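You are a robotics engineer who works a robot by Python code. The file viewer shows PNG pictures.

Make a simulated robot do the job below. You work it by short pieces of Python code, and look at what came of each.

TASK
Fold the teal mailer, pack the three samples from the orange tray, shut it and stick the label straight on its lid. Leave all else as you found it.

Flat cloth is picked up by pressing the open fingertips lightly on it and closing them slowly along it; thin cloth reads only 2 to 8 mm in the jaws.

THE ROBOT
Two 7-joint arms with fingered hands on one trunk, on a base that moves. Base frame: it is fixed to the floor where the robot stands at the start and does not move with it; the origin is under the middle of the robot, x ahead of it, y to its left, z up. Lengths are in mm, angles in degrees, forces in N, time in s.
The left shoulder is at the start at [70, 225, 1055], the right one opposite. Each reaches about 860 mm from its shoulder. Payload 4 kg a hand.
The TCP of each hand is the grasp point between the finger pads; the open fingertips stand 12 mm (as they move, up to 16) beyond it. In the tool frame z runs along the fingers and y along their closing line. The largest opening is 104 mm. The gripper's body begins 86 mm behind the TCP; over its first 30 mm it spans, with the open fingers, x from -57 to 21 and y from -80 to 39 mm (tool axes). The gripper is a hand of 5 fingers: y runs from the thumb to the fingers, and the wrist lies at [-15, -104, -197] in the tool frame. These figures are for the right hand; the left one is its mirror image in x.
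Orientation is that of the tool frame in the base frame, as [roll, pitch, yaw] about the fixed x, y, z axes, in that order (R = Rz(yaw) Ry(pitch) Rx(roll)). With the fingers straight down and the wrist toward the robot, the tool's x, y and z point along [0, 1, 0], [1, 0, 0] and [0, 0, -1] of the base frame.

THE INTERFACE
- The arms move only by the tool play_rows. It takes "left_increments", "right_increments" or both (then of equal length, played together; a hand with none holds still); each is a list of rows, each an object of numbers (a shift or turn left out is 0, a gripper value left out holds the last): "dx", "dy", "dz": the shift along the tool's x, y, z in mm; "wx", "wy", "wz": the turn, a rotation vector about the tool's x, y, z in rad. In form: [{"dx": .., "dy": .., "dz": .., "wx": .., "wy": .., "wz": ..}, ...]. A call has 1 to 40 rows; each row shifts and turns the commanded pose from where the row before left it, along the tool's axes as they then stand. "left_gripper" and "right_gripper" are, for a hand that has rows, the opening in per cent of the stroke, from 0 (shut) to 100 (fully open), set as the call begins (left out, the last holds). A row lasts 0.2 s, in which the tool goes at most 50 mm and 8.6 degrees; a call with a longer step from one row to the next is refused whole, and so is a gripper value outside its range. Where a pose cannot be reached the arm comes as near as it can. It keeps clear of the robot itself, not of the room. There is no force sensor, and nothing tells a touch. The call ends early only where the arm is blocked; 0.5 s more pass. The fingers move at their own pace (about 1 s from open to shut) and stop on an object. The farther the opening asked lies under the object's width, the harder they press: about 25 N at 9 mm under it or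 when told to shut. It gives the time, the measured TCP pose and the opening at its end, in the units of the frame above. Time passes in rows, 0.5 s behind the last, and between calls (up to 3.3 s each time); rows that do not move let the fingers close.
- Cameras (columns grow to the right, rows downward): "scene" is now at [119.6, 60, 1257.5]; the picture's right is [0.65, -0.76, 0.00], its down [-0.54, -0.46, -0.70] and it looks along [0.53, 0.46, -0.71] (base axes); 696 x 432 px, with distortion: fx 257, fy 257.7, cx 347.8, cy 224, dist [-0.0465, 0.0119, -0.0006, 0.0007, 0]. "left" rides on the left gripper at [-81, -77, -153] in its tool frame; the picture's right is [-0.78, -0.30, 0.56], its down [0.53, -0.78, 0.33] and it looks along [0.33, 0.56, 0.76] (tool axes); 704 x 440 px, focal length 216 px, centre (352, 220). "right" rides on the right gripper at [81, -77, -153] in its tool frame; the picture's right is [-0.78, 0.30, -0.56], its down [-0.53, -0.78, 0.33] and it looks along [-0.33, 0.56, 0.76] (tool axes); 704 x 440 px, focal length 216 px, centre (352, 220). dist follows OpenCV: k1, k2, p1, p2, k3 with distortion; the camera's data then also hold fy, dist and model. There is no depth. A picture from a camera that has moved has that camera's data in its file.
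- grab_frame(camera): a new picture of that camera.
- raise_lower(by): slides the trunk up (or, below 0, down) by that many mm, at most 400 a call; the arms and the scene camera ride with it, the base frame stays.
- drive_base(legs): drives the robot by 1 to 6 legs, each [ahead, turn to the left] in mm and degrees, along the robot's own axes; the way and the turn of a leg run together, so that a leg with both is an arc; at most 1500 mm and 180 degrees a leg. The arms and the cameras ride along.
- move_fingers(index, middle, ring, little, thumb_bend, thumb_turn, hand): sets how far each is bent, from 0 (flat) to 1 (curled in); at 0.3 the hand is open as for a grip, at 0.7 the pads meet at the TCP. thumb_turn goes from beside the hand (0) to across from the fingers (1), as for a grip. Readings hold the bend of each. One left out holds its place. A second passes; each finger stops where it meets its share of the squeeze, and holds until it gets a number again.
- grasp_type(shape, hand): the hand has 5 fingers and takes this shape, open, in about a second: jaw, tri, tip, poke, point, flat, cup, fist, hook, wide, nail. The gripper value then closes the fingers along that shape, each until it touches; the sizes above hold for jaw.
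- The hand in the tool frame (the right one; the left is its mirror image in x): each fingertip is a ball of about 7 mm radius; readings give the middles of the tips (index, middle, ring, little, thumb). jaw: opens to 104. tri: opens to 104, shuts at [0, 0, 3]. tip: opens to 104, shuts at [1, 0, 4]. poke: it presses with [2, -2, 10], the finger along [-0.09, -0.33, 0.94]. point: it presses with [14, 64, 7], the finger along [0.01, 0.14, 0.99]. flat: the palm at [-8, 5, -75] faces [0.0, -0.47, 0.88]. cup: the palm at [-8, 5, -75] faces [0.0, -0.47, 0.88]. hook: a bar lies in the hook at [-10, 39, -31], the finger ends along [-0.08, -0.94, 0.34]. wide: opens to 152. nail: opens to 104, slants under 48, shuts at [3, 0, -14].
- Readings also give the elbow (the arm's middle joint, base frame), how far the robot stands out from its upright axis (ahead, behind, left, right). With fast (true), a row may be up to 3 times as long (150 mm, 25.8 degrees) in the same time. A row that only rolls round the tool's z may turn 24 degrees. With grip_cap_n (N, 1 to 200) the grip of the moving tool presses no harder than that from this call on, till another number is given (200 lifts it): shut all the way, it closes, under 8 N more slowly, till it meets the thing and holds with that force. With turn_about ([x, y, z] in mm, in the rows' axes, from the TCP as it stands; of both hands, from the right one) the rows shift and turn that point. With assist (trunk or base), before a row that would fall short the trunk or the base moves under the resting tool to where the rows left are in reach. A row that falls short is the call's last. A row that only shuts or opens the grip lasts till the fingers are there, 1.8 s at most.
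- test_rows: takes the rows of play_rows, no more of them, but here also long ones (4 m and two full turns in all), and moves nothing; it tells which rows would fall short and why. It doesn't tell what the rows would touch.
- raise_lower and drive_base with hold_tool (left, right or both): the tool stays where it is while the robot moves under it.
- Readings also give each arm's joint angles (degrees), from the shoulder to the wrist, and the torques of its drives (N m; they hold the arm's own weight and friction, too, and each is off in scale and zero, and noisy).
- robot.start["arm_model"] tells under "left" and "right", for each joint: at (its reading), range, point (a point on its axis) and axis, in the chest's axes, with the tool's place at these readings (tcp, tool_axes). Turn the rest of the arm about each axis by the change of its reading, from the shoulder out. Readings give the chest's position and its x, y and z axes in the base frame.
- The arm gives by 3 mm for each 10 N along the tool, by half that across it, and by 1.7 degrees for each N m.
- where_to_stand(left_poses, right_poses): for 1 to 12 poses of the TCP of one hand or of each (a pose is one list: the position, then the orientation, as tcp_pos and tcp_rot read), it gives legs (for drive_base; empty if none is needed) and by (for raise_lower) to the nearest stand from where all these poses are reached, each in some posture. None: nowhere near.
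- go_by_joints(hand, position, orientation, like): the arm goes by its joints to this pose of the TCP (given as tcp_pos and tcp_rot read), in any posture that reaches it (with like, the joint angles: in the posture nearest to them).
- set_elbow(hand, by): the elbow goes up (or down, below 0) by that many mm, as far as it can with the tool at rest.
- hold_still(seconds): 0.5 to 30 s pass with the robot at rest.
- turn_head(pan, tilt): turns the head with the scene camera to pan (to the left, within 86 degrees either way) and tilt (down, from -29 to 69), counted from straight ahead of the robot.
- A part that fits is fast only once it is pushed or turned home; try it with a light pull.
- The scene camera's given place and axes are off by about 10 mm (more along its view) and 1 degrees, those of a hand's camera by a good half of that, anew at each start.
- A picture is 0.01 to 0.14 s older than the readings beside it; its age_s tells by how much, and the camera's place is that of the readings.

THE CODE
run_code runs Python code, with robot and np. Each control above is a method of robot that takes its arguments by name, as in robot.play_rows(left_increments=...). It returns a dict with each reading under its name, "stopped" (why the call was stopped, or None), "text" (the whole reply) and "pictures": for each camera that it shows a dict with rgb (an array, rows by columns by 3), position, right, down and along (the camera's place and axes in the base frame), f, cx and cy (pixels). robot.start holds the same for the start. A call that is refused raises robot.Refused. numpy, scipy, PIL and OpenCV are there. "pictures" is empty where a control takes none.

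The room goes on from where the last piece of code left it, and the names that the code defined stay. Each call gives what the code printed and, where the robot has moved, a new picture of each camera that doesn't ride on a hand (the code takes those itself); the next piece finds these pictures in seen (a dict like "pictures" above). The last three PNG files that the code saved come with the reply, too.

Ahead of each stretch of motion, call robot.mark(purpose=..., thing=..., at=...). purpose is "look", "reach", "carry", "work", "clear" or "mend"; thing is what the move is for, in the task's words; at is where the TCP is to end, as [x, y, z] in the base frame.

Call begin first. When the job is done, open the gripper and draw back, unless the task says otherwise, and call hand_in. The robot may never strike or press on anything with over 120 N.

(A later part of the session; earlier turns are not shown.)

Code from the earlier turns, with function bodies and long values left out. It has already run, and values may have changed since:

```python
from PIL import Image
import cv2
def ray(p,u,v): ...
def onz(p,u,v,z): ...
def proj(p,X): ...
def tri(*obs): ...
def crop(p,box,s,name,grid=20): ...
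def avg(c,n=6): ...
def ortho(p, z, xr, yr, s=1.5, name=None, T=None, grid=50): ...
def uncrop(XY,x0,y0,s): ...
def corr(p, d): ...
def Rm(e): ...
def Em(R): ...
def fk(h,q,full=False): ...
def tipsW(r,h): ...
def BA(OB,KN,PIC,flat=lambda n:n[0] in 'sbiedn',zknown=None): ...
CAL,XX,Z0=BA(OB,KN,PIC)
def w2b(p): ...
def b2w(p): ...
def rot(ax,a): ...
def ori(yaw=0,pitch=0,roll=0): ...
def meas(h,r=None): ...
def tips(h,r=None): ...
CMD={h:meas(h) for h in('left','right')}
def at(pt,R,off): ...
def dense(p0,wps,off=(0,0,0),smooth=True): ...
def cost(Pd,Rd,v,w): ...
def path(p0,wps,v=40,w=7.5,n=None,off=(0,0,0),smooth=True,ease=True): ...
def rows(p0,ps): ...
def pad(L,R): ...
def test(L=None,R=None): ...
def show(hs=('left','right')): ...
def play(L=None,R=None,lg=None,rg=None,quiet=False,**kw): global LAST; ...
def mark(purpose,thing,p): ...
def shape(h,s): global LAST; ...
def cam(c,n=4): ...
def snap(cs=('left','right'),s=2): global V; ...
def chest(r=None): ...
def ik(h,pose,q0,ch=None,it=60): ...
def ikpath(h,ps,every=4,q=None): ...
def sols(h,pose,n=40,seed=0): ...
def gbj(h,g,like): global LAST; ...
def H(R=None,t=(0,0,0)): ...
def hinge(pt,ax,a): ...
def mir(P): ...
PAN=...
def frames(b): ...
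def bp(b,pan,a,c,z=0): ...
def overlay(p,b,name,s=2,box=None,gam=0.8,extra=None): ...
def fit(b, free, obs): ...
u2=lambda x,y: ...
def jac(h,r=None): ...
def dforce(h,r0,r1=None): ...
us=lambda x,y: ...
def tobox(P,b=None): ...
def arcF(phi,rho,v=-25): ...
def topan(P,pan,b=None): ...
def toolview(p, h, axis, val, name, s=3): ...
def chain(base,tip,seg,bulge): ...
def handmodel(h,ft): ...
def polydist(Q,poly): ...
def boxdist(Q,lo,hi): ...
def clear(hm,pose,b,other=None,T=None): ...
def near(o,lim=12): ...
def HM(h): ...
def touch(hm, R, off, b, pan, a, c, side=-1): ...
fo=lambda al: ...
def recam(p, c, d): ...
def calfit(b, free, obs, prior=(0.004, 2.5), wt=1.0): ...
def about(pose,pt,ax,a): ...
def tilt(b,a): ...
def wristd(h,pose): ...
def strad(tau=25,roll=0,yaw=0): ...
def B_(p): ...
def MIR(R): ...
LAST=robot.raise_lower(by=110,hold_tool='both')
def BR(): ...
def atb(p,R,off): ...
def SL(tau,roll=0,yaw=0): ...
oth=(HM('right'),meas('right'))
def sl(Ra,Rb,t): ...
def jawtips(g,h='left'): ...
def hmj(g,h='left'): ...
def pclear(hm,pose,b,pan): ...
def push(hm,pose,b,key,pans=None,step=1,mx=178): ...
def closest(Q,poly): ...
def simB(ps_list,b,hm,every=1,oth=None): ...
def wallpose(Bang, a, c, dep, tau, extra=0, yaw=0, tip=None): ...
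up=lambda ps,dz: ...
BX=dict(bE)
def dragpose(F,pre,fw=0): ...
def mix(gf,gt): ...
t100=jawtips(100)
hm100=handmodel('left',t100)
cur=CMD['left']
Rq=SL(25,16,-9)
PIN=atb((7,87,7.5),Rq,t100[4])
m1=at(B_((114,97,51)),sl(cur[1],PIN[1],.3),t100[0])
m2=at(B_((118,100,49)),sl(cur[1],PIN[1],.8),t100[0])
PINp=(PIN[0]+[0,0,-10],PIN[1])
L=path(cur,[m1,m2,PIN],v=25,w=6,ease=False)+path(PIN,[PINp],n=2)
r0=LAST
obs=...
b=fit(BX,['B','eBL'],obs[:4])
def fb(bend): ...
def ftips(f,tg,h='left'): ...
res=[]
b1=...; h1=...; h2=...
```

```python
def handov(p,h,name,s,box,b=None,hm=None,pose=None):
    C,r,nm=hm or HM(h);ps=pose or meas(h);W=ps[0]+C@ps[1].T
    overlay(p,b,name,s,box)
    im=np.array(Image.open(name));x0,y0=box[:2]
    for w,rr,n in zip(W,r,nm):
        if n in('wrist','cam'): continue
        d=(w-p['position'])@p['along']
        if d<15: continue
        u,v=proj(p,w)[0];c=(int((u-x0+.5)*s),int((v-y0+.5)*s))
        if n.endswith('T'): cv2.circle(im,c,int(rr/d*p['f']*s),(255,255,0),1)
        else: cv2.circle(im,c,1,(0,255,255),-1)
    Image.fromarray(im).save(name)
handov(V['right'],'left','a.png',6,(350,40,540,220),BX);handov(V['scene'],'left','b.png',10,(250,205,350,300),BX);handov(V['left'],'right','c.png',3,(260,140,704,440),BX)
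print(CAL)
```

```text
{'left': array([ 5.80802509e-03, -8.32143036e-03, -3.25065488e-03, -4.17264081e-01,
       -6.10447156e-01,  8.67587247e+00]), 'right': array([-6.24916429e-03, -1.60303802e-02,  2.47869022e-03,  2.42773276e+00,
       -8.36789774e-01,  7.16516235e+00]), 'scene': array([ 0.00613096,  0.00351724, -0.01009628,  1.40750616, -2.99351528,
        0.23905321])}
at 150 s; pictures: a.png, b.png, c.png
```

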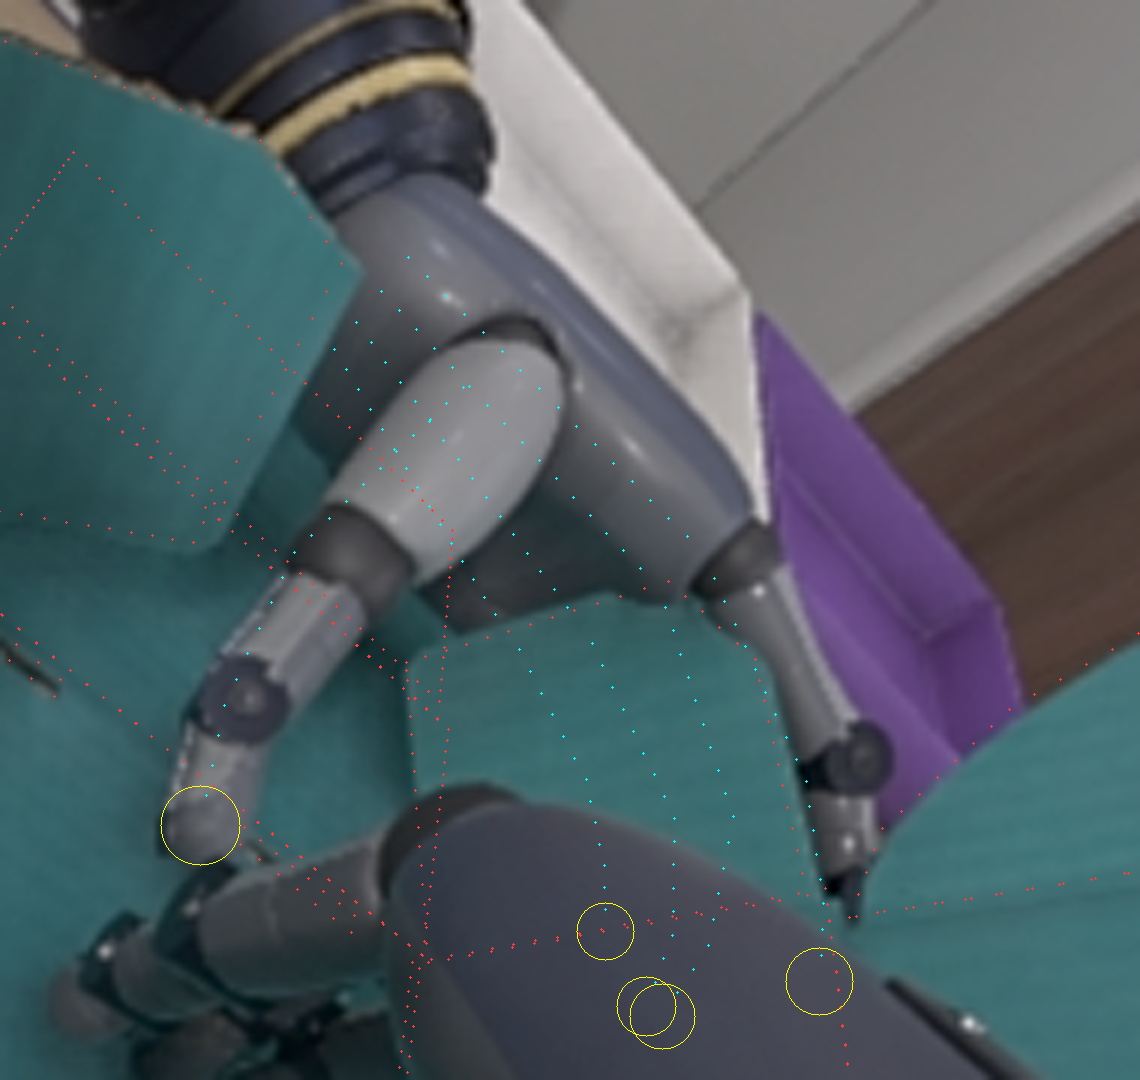

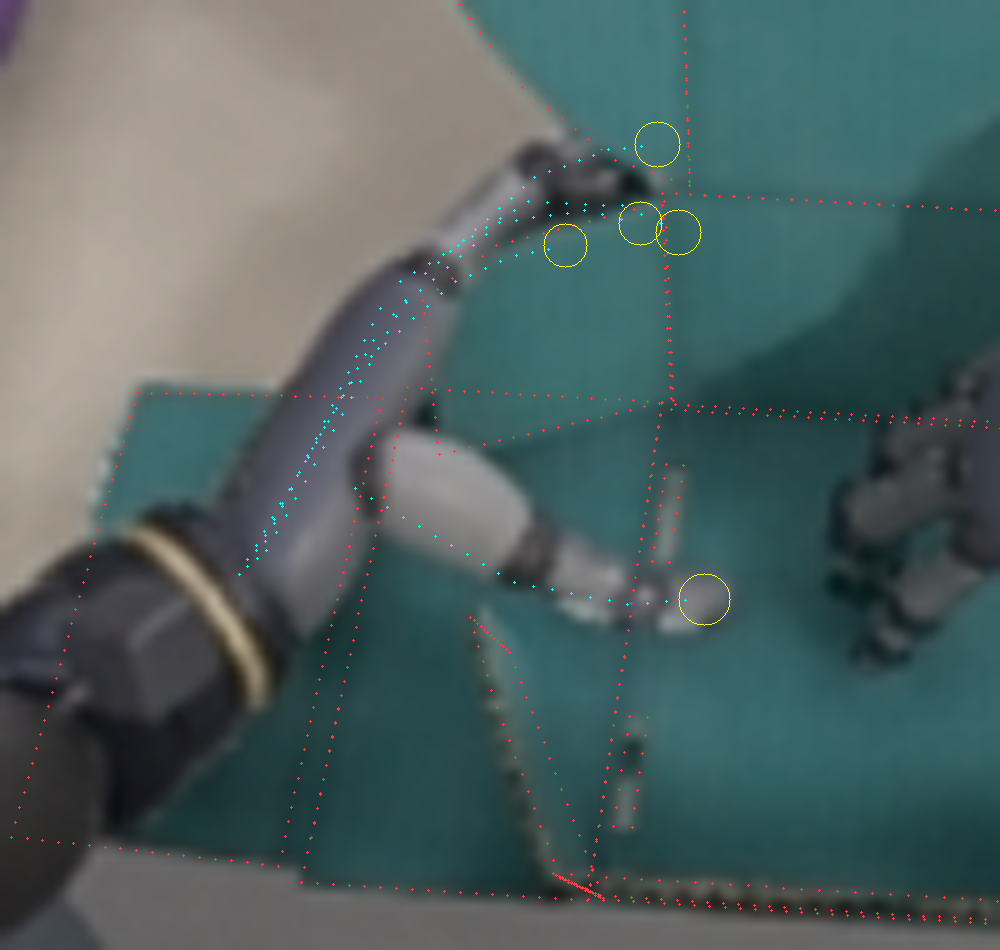

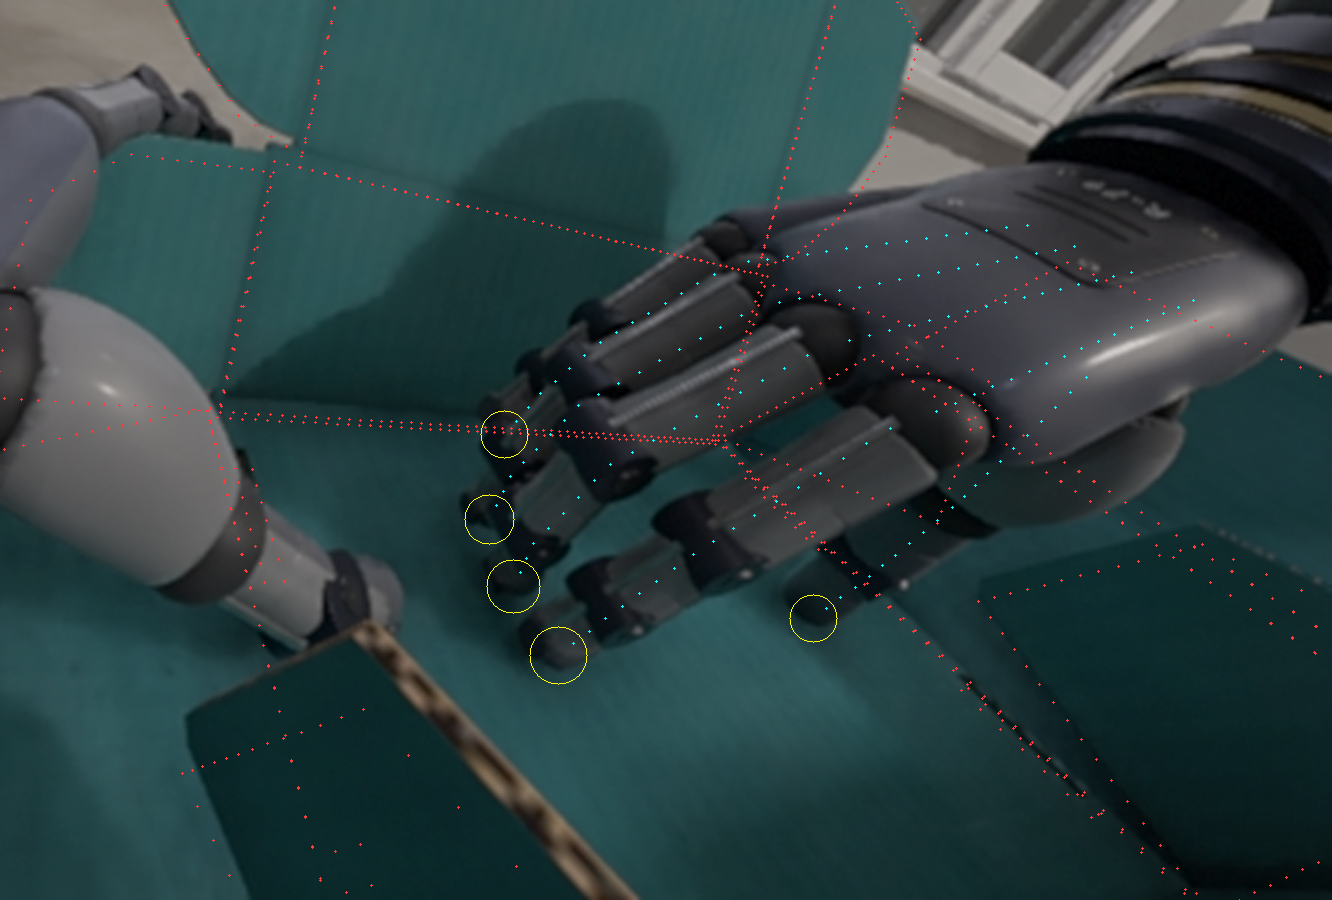

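```python
r=robot.grab_frame(camera='scene');print([k for k in r.keys()]);print(r['text'][:1500])
```

```text
['stopped', 'text', 'taken', 'pictures']
taken
at 150 s; pictures: none, as the robot has not moved
```

```python
r=robot.test_rows(left_increments=[{'dx':0}]);print([k for k in r.keys()]);print(r['text'])
crop(V['left'],(280,160,480,320),6,'a.png');crop(V['scene'],(250,200,460,310),6,'b.png');crop(V['right'],(180,340,540,440),4,'c.png')
```

```text
['stopped', 'text', 'every row is in reach', 'left fingertips at the last pose, as now bent (base frame)', 'pictures']
every row is in reach
left fingertips at the last pose, as now bent (base frame): [[609.0, 429.0, 828.0], [598.0, 419.0, 803.0], [602.0, 434.0, 792.0], [591.0, 455.0, 786.0], [499.0, 367.0, 784.0]]
at 150 s; pictures: scene, a.png, b.png, c.png
```

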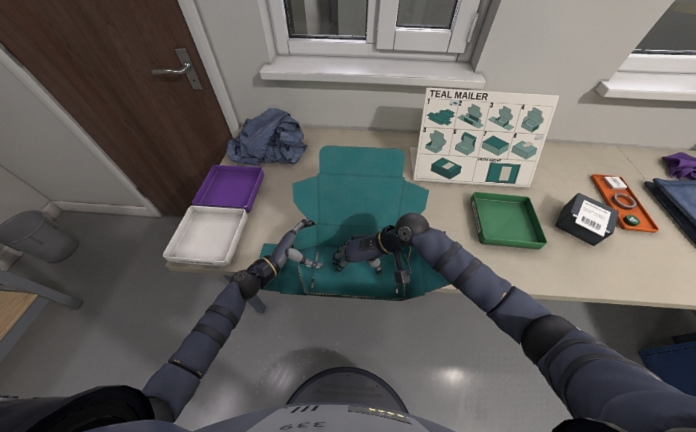

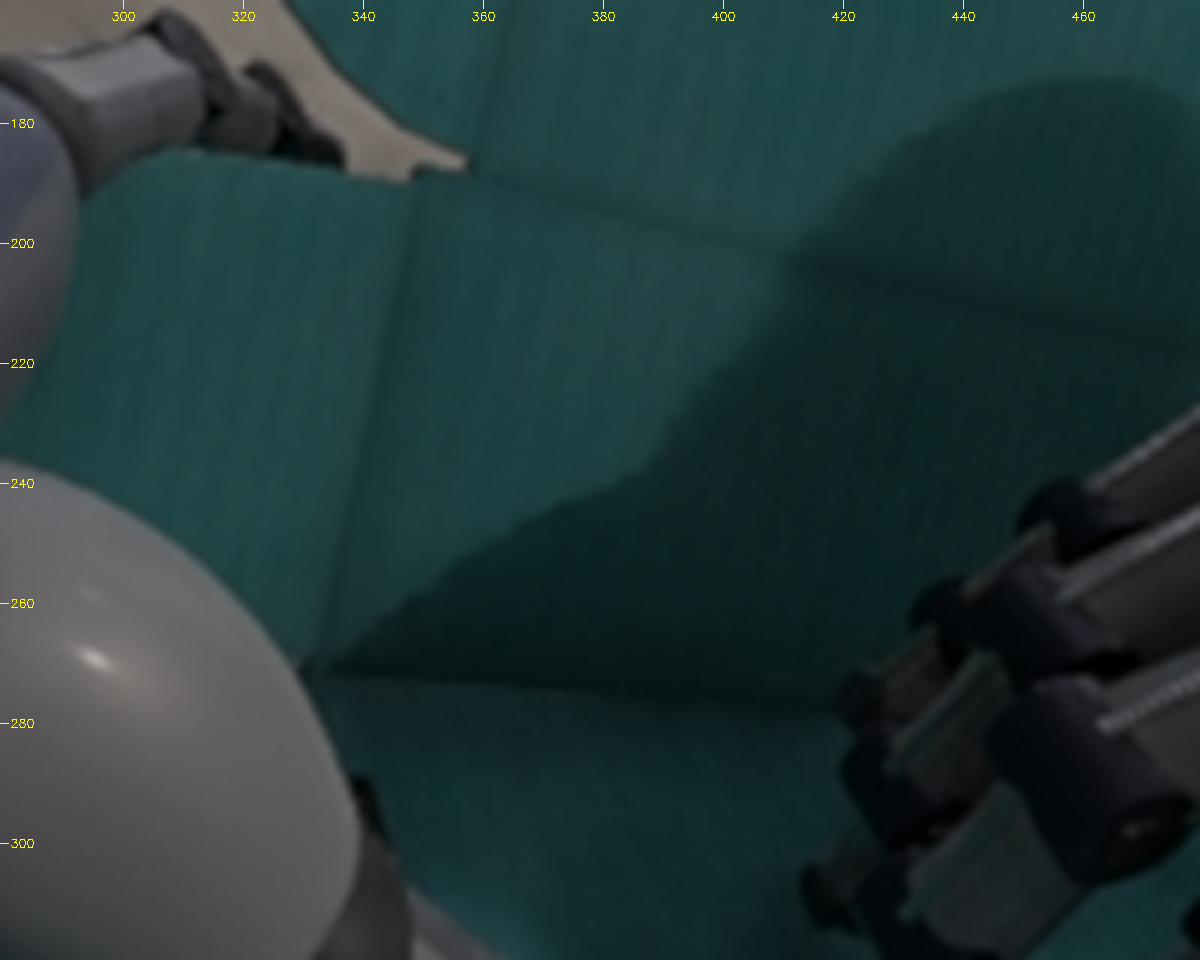

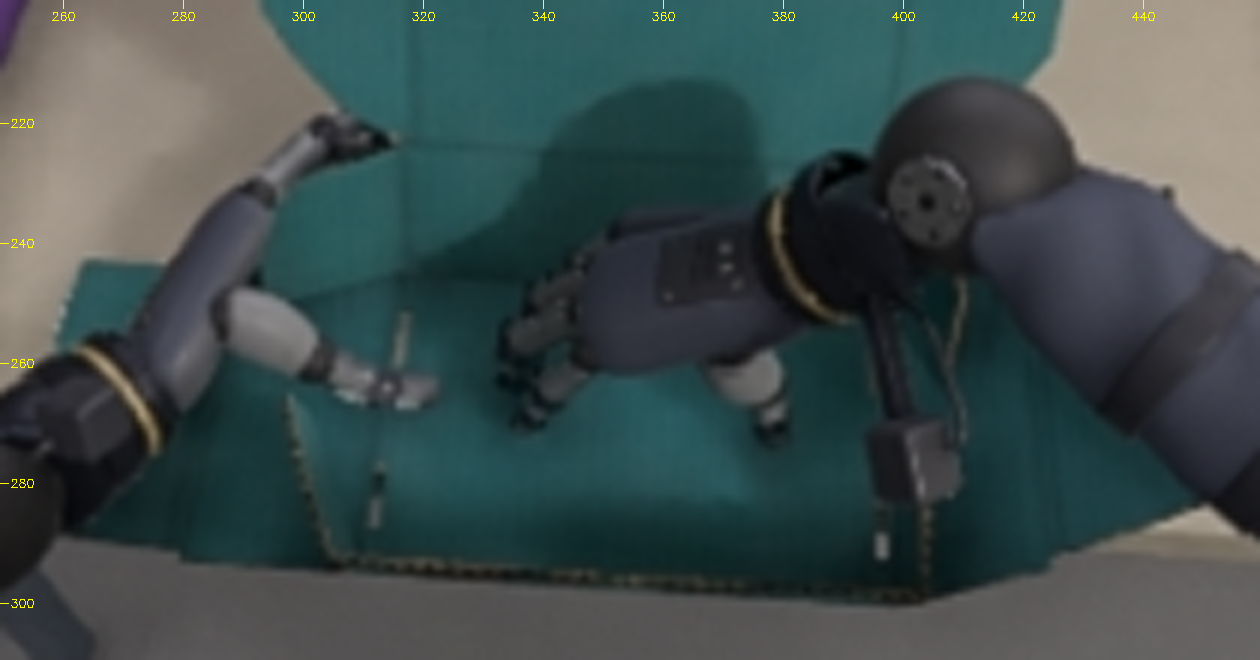

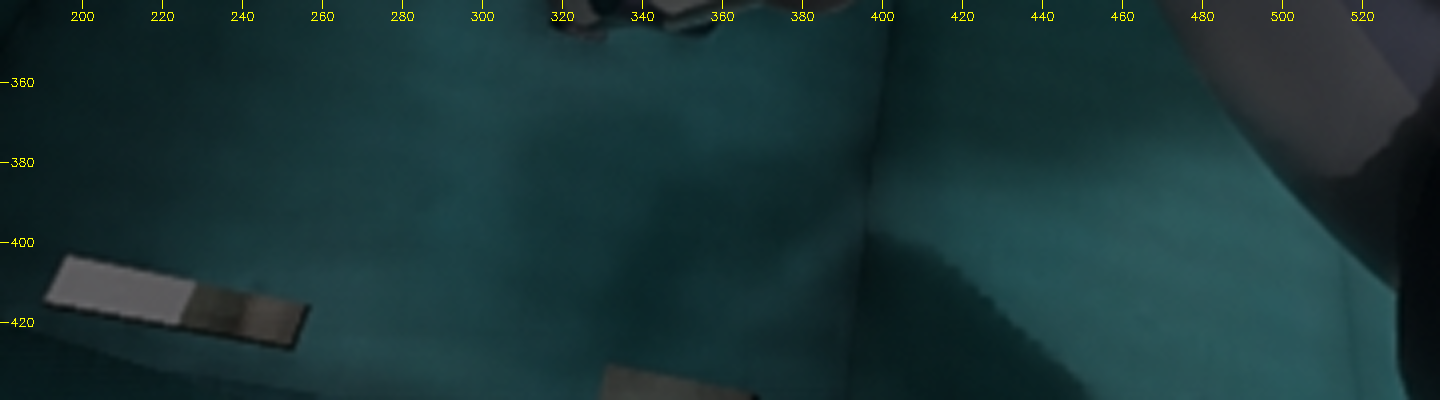

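```python
def fing(h,**k):
    global LAST
    LAST=robot.move_fingers(hand=h,**k);print(h,LAST['stopped'],LAST[h+'_fingertips'],LAST[h+'_bend'])
rP=r0
g=(CMD['left'][0]+[2,7,0],CMD['left'][1])
mark('mend','back wall of the teal mailer',g[0])
play([g],quiet=True)
fing('left',index=.47,middle=.47,ring=.42)
show();dforce('left',rP)
print(tobox(np.array(tips('left'))).round())
snap([]);bb,_=push(HM('left'),meas('left'),dict(BX,B=60),'B',['B']);print(bb['B'],_);BX['B']=bb['B']
overlay(V['right'],BX,'right.png');overlay(V['left'],BX,'left.png');overlay(V['scene'],BX,'scene.png',4,(210,80,480,320))
```

```text
left None [[-8.3, 72.5, -5.4], [10.9, 37.6, 3.7], [28.5, 44.3, 0.6], [43.1, 58.4, -19.9], [-3.0, -59.0, 0.1]] [0.22, 0.46, 0.42, 0.28, 0.38, 0.96]
left tcp [-17.5  38.6  21. ] err [2.5 5.8 6.7] rot err [ 0.7 -0.6  0.2] open 116.1 fingers elbow [-458.  248.  154.]
   tips [[47.8, 51.7, 51.2], [20.9, 47.0, 20.9], [29.5, 59.1, 8.9], [39.6, 86.1, 8.8], [-73.7, 27.1, 6.6]]
   q [-2.9, 18.7, -14.9, 82.6, 116.6, -25.7, -43.1] tau [-0.07, 0.66, -2.55, 0.45, -1.21, -1.22, -0.46]
right tcp [-80.1 -81.4   6.4] err [ 2.8  1.6 13.4] rot err [ 1.7 -0.9  0. ] open 92.9 jaw elbow [-285. -414.  205.]
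   tips [[-85.0, -25.3, 5.1], [-69.2, -24.9, 4.8], [-50.7, -25.0, 8.2], [-37.2, -27.3, 27.0], [-81.1, -138.2, 2.5]]
   q [29.3, 22.8, -51.9, 89.8, 63.4, -63.4, -47.7] tau [2.05, 3.48, -2.11, -1.63, -1.24, -0.97, -0.03]
left dF on hand [ 2.4  4.4 10.3] dtau [-6.81 -1.64 -3.38 -3.43 -1.3  -0.2  -0.23]
[[134. 123.  52.]
 [107. 119.  22.]
 [115. 131.  10.]
 [126. 158.  10.]
 [ 12. 101.   8.]]
60 None
at 152 s; pictures: scene, right.png, left.png, scene.png
```

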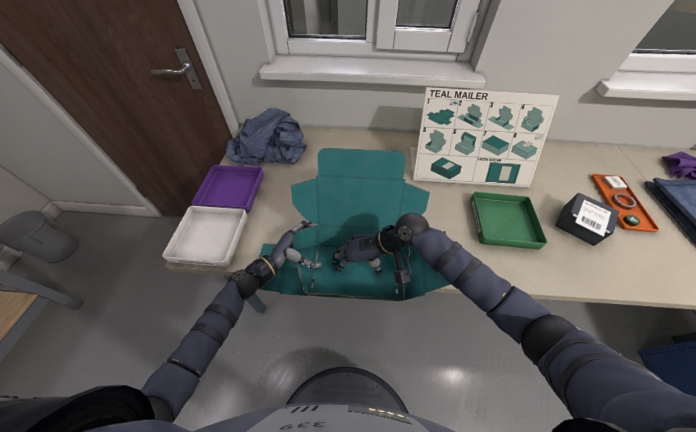

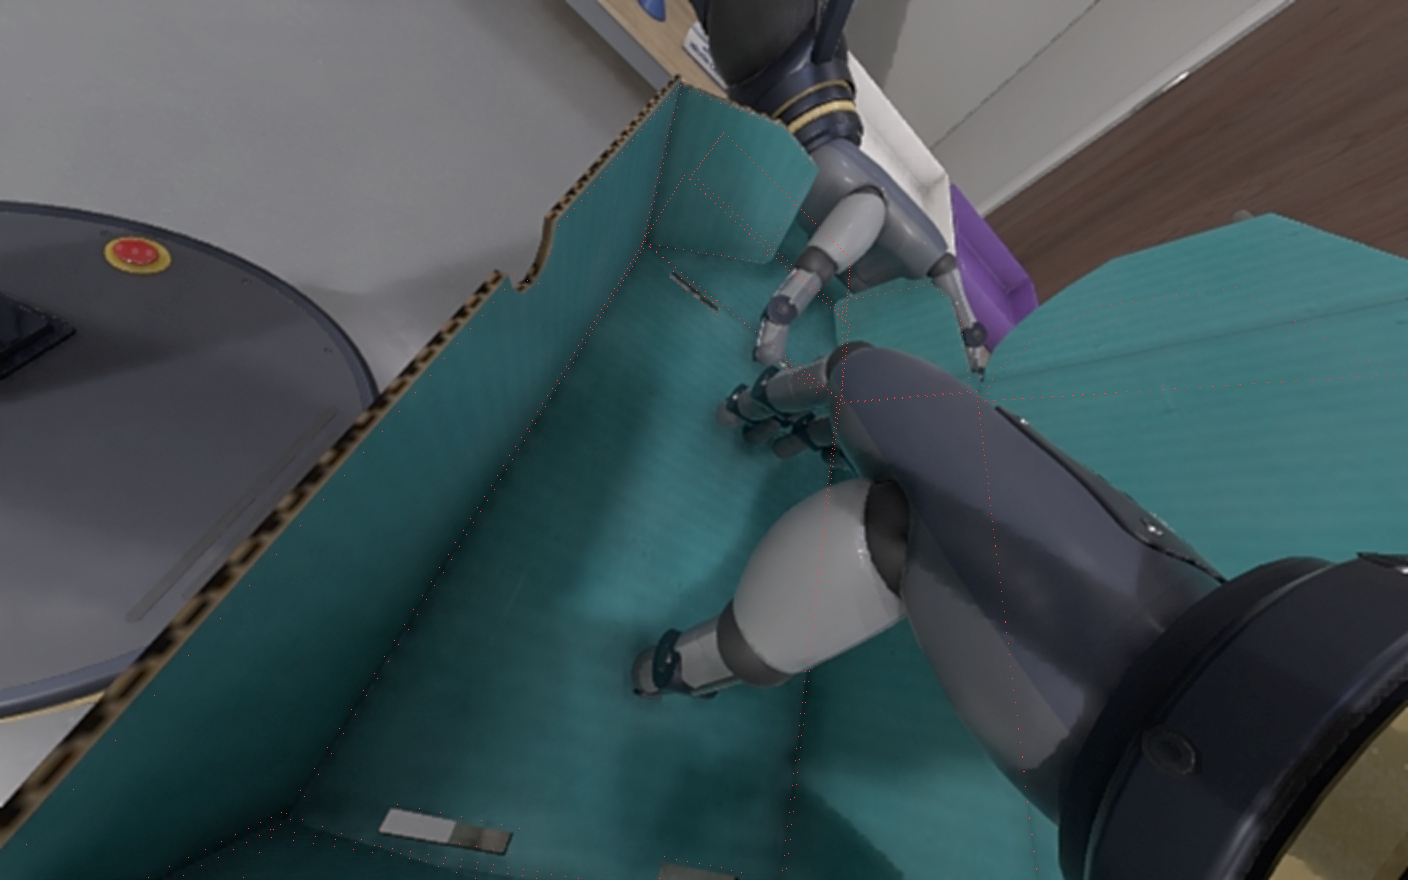

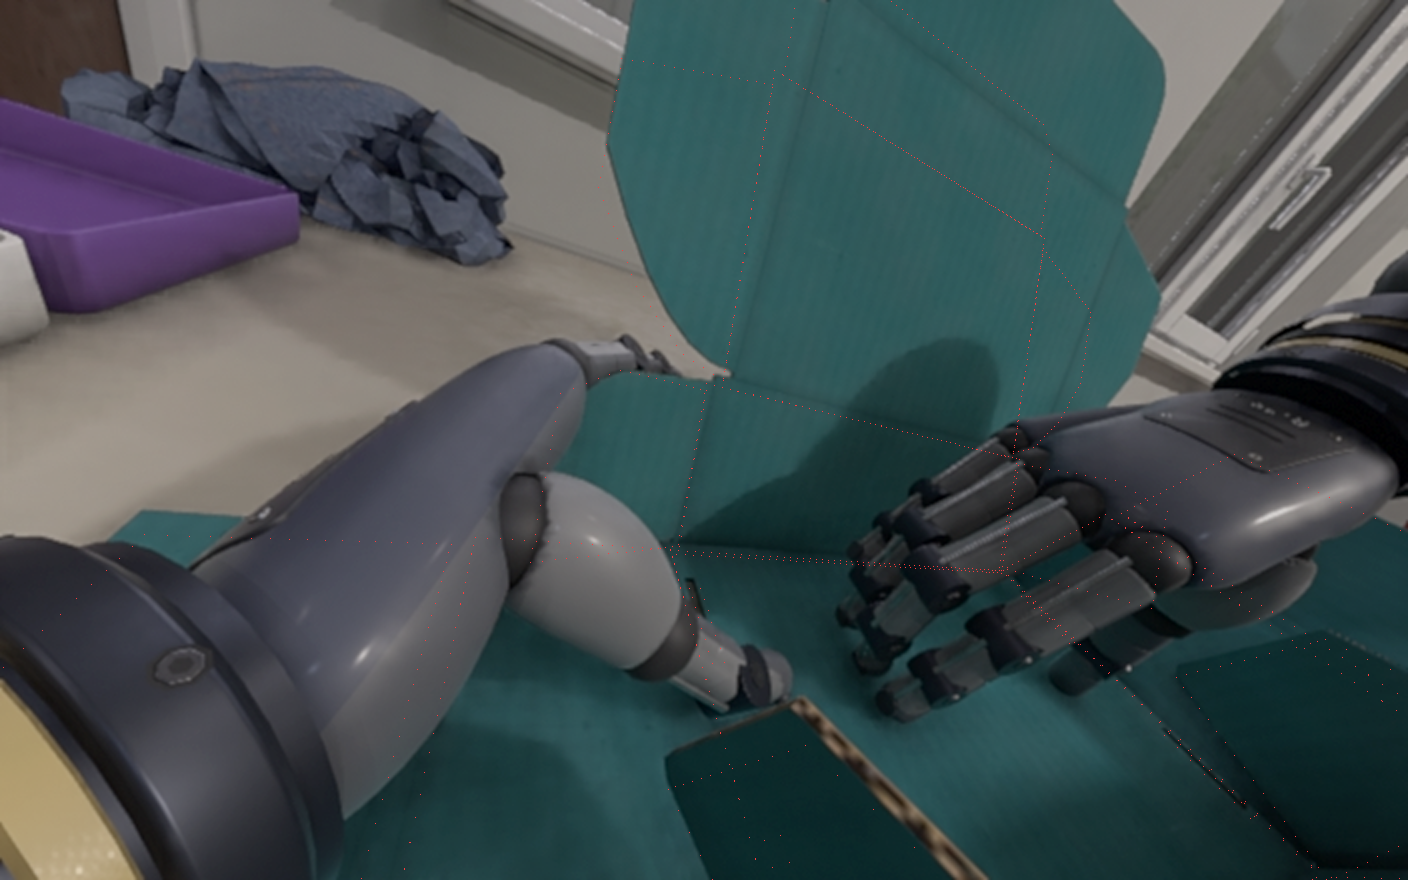

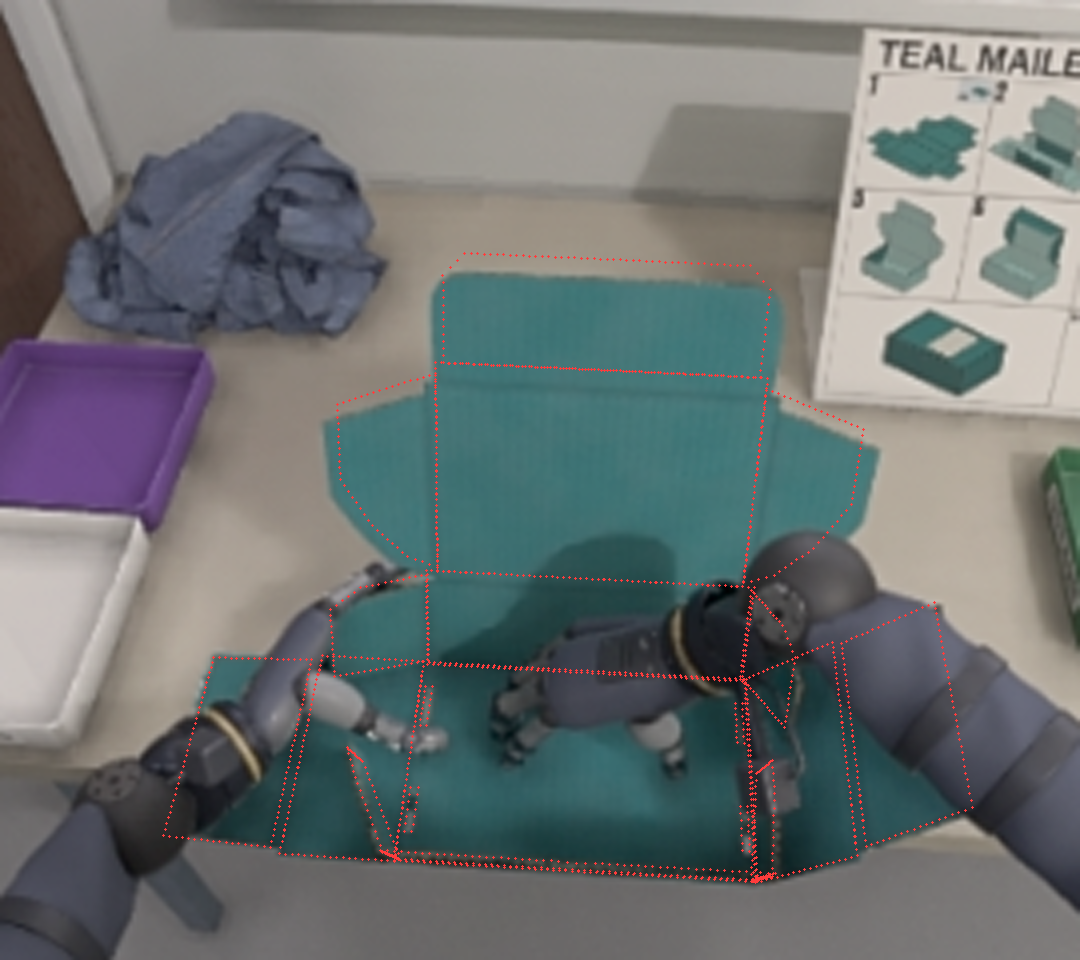

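```python
def outer_ok(W,r,T,poly):
    Q=(W-T[:3,3])@T[:3,:3];d=polydist(Q,poly)-r
    ins=polydist(Q*[1,1,0]+[0,0,-1.5],poly)<1e-6
    return d.min()>=0 and not (ins&(Q[:,2]>0)).any()
def settle(hm,ps,b,B0=35,e0=24):
    C,r,nm=hm;m=np.array([not n.startswith(('thumb','wrist','cam','palm')) for n in nm]);W=(ps[0]+C@ps[1].T)[m];r=r[m];best=None
    for Bv in np.arange(B0,100,1.5):
        T=frames(dict(b,B=Bv))
        if not all(outer_ok(W,r,T[k],PAN[k][3]) for k in('B','lid','dL')): continue
        for e in np.arange(e0,120,3.):
            if outer_ok(W,r,frames(dict(b,B=Bv,eBL=e))['eBL'],PAN['eBL'][3]):
                U=.2/38*(Bv-B0)**2+.06/27*(e-e0)**2
                if best is None or U<best[0]: best=(U,Bv,e)
                break
        if best and .2/38*(Bv-B0)**2>best[0]: break
    return dict(b,B=best[1],eBL=best[2])
def rep(hm,ps,t):
    bb=settle(hm,ps,BX);C,r,nm=hm;m=np.array([n.startswith(('thumb','palm')) for n in nm])
    o=clear(hm,ps,bb,oth);[o.pop(k) for k in('B','eBL')]
    print('ix',tobox(ps[0]+ps[1]@t[0]).round(),'th',tobox(ps[0]+ps[1]@t[4]).round(),'B',bb['B'],'e',bb['eBL'],'palm/ear',[np.round(x,1) if not isinstance(x,str) else x for x in pclear((C[m],r[m],nm[m]),ps,bb,'eBL')[:2]],near(o,6))
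tn=np.array(LAST['left_fingertips']);rep(HM('left'),meas('left'),tn)
t1=ftips(.47,100);t1[2:4]=tn[2:4];hm1=handmodel('left',t1)
for nm_,ix,R in[('back',(128,134,52),SL(25,16,-5)),('in',(122,104,46),SL(25,17,-3)),('in',(116,104,45),SL(25,19,-3)),('fin',(106,104,42),SL(25,19,-3)),('fin',(104,104,45),SL(25,21,-3))]:
    print(nm_,end=' ');rep(hm1,atb(ix,R,t1[0]),t1)
```

```text
ix [134. 123.  52.] th [ 12. 101.   8.] B 51.5 e 42.0 palm/ear [np.float64(3.3), 'palm'] {'base': (0.1, 'thumbT'), 'dL': (1.9, 'index3'), 'table': (2.6, 'thumbT')}
back ix [128. 134.  52.] th [ 36. 132.  22.] B 45.5 e 33.0 palm/ear [np.float64(8.4), 'thumb2'] {'dL': (4.4, 'indexT')}
in ix [122. 104.  46.] th [ 31. 106.  14.] B 60.5 e 27.0 palm/ear [np.float64(4.2), 'palm'] {'dL': (5.8, 'index2')}
in ix [116. 104.  45.] th [ 26. 106.  10.] B 65.0 e 27.0 palm/ear [np.float64(2.4), 'palm'] {'base': (2.8, 'thumbT'), 'table': (5.3, 'thumbT')}
fin ix [106. 104.  42.] th [ 16. 106.   7.] B 72.5 e 33.0 palm/ear [np.float64(4.6), 'palm'] {'base': (-0.2, 'thumbT'), 'oL': (5.6, 'thumb3'), 'table': (2.3, 'thumbT')}
fin ix [104. 104.  45.] th [ 15. 106.   7.] B 75.5 e 30.0 palm/ear [np.float64(3.9), 'palm'] {'base': (-0.3, 'thumbT'), 'oL': (5.5, 'thumb3'), 'table': (2.2, 'thumbT')}
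at 152 s; pictures: none, as the robot has not moved
```

```python
cur=CMD['left'];pv=B_((108,118,40))
g=about(cur,pv,(0,0,1),-10);g=(g[0]+[0,2,10],g[1])
print('thumb',tobox(g[0]+g[1]@t1[4]).round(),'index',tobox(g[0]+g[1]@t1[0]).round(),'wrist',tobox(g[0]+g[1]@[15,-104,-197]).round(),tobox(cur[0]+cur[1]@[15,-104,-197]).round())
rep(hm1,g,t1)
L=path(cur,[g],n=3,ease=False)+[g]
test(L)
mark('mend','back wall of the teal mailer',g[0])
play(L);dforce('left',rP);print(LAST['left_fingertips'],LAST['left_bend'])
print(tobox(np.array(tips('left'))).round())
snap([]);BX['B']=72
overlay(V['right'],BX,'right.png');overlay(V['left'],BX,'left.png');overlay(V['scene'],BX,'scene.png',4,(210,80,480,320))
```

```text
thumb [  7. 113.   8.] index [ 98. 105.  37.] wrist [-52. 302.  64.] [-81. 270.  54.]
ix [ 98. 105.  37.] th [  7. 113.   8.] B 78.5 e 24.0 palm/ear [np.float64(3.5), 'palm'] {'base': (0.0, 'thumbT'), 'oL': (2.1, 'thumbT'), 'table': (2.5, 'thumbT')}
4 rows: every row is in reach
left fingertips at the last pose, as now bent (base frame): [[608.0, 430.0, 838.0], [583.0, 422.0, 808.0], [589.0, 435.0, 797.0], [597.0, 463.0, 796.0], [490.0, 391.0, 796.0]]
t 153.4 rows 4 chest z 1255.0
left tcp [-20.6  43.   22.9] err [ 1.1  0.6 -1.4] rot err [ 0.2 -0.2 -0.1] open 111.3 fingers elbow [-431.  267.  165.]
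   tips [[41.7, 41.3, 48.1], [18.7, 44.4, 22.4], [29.2, 54.7, 10.2], [43.9, 79.5, 9.9], [-77.6, 42.8, 6.8]]
   q [2.1, 22.1, -16.4, 77.5, 117.9, -37.1, -41.9] tau [8.1, 3.83, 1.63, 3.61, 0.41, -0.77, -0.16]
right tcp [-79.1 -82.2   6.1] err [ 3.8  0.8 13.1] rot err [ 1.5 -0.8  0.1] open 92.6 jaw elbow [-285. -414.  205.]
   tips [[-84.1, -26.1, 4.6], [-68.3, -25.7, 4.3], [-49.8, -25.8, 7.7], [-36.2, -28.0, 26.4], [-80.0, -139.1, 2.4]]
   q [29.4, 22.8, -52.0, 89.9, 63.3, -63.5, -47.5] tau [1.92, 4.03, -1.19, -2.03, -1.5, -0.82, -0.08]
left dF on hand [-0.2 -2.7 -1.6] dtau [ 1.36  1.53  0.8  -0.27  0.32  0.25  0.07]
[[-6.9, 66.9, -1.3], [10.9, 37.6, 3.7], [28.5, 44.3, 0.6], [43.1, 58.4, -19.9], [-0.4, -59.2, 0.0]] [0.25, 0.46, 0.42, 0.28, 0.38, 0.98]
[[127. 113.  49.]
 [104. 116.  23.]
 [115. 126.  11.]
 [130. 151.  11.]
 [  8. 117.   8.]]
at 154 s; pictures: scene, right.png, left.png, scene.png
```

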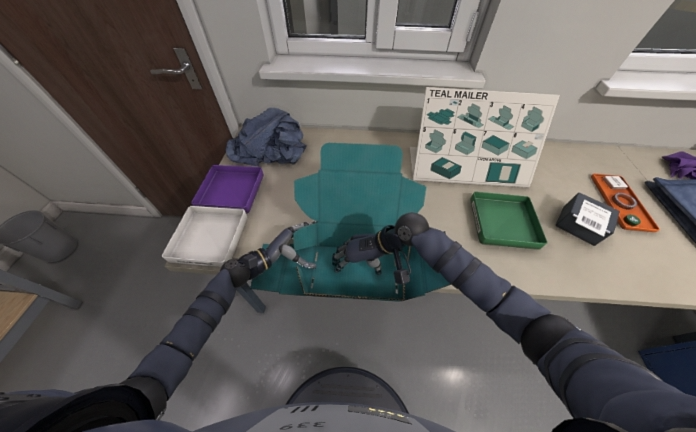

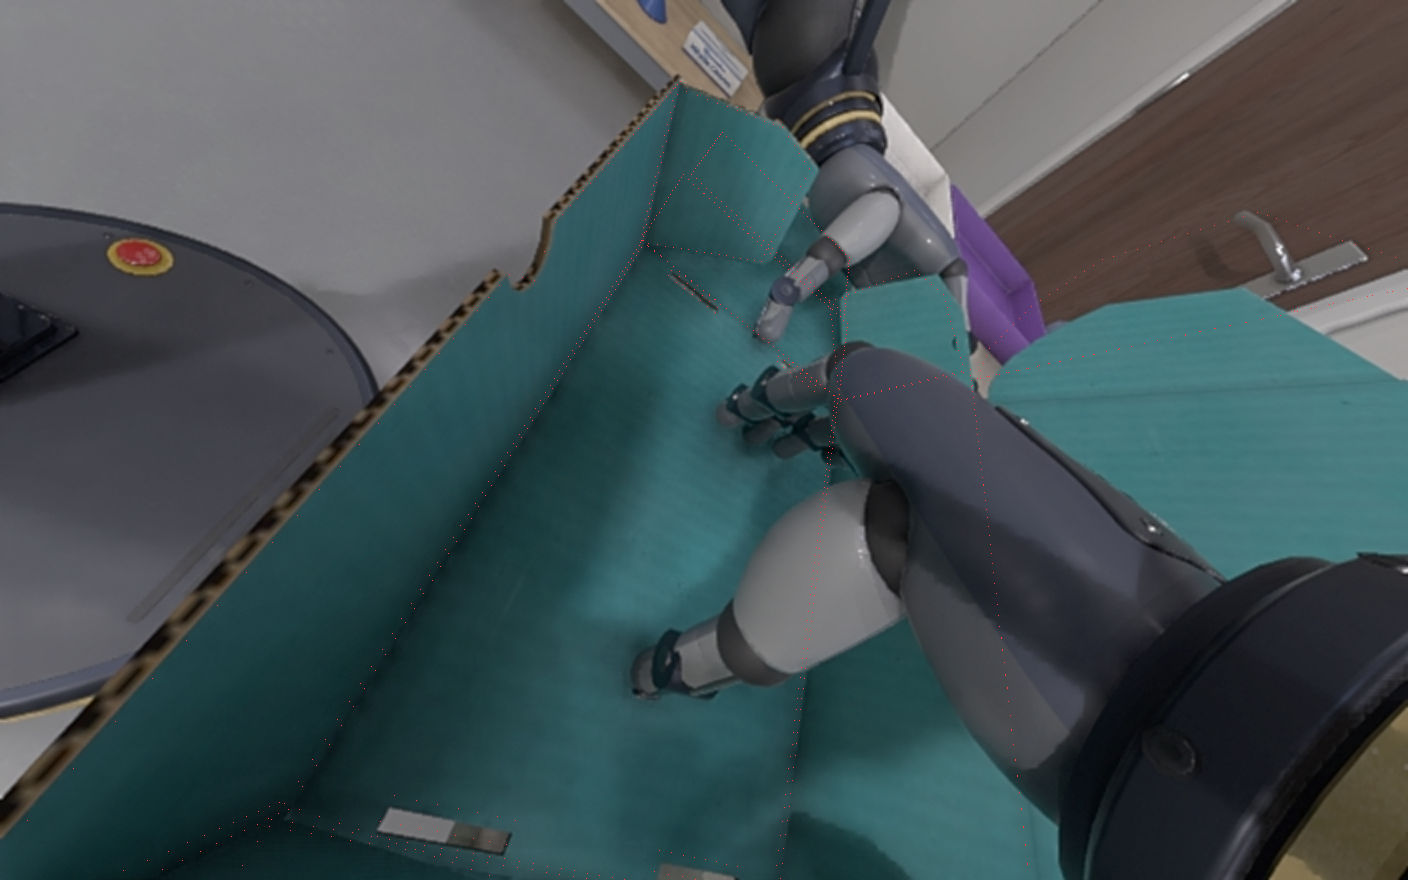

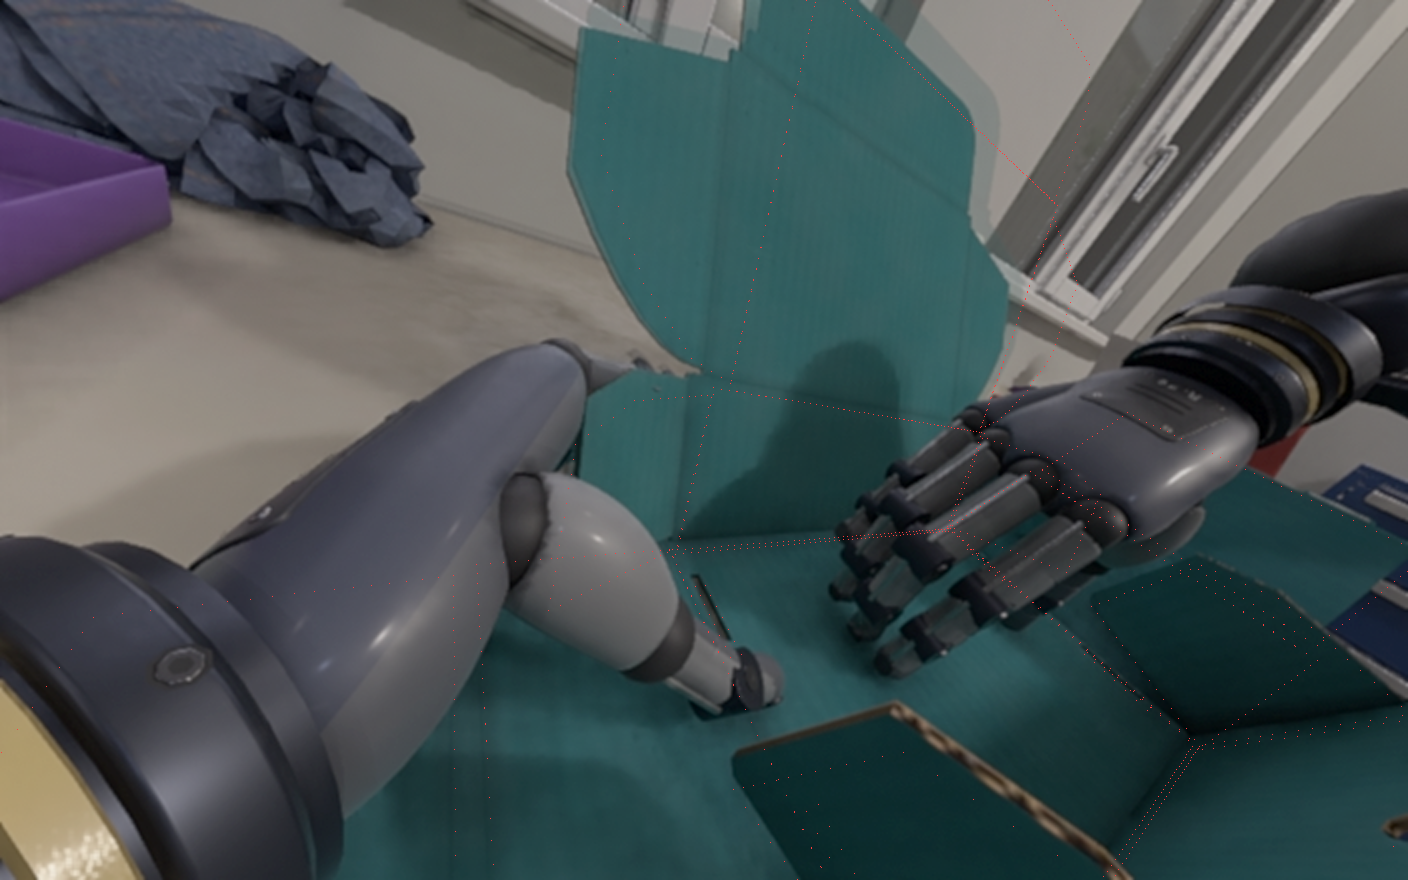

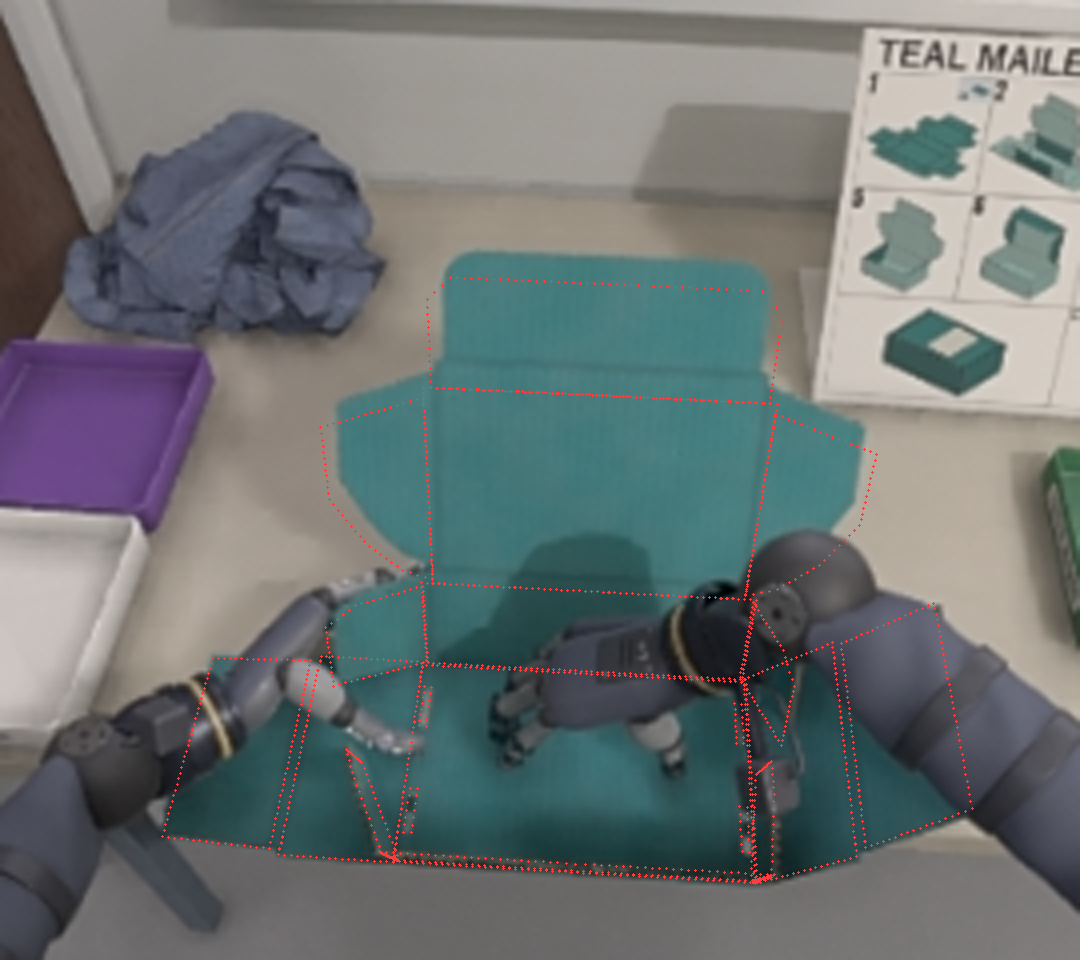

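```python
mark('work','back wall of the teal mailer',CMD['left'][0])
fing('left',index=.46)
show(['left']);dforce('left',rP)
print(tobox(np.array(tips('left'))).round())
snap([]);BX['B']=75
overlay(V['right'],BX,'right.png');overlay(V['left'],BX,'left.png');overlay(V['scene'],BX,'scene.png',4,(210,80,480,320))
```

```text
left None [[-5.5, 60.8, 2.0], [11.0, 36.9, 4.5], [28.5, 44.3, 0.6], [43.1, 58.4, -19.9], [-0.4, -59.2, 0.0]] [0.29, 0.47, 0.42, 0.28, 0.38, 0.98]
left tcp [-20.9  42.7  23.2] err [ 0.8  0.3 -1.1] rot err [ 0.1 -0.2  0.1] open 104.8 fingers elbow [-431.  267.  165.]
   tips [[36.3, 38.8, 44.1], [17.8, 43.5, 22.1], [28.8, 54.5, 10.5], [43.5, 79.3, 10.1], [-77.9, 42.2, 7.1]]
   q [2.2, 22.0, -16.3, 77.4, 118.0, -37.2, -41.9] tau [7.63, 3.39, 1.46, 4.63, 0.43, -1.15, -0.2]
left dF on hand [ 1.4 -2.3 -2.8] dtau [ 0.89  1.09  0.63  0.75  0.34 -0.13  0.03]
[[122. 110.  45.]
 [103. 115.  23.]
 [115. 126.  12.]
 [130. 151.  11.]
 [  8. 116.   8.]]
at 155 s; pictures: scene, right.png, left.png, scene.png
```

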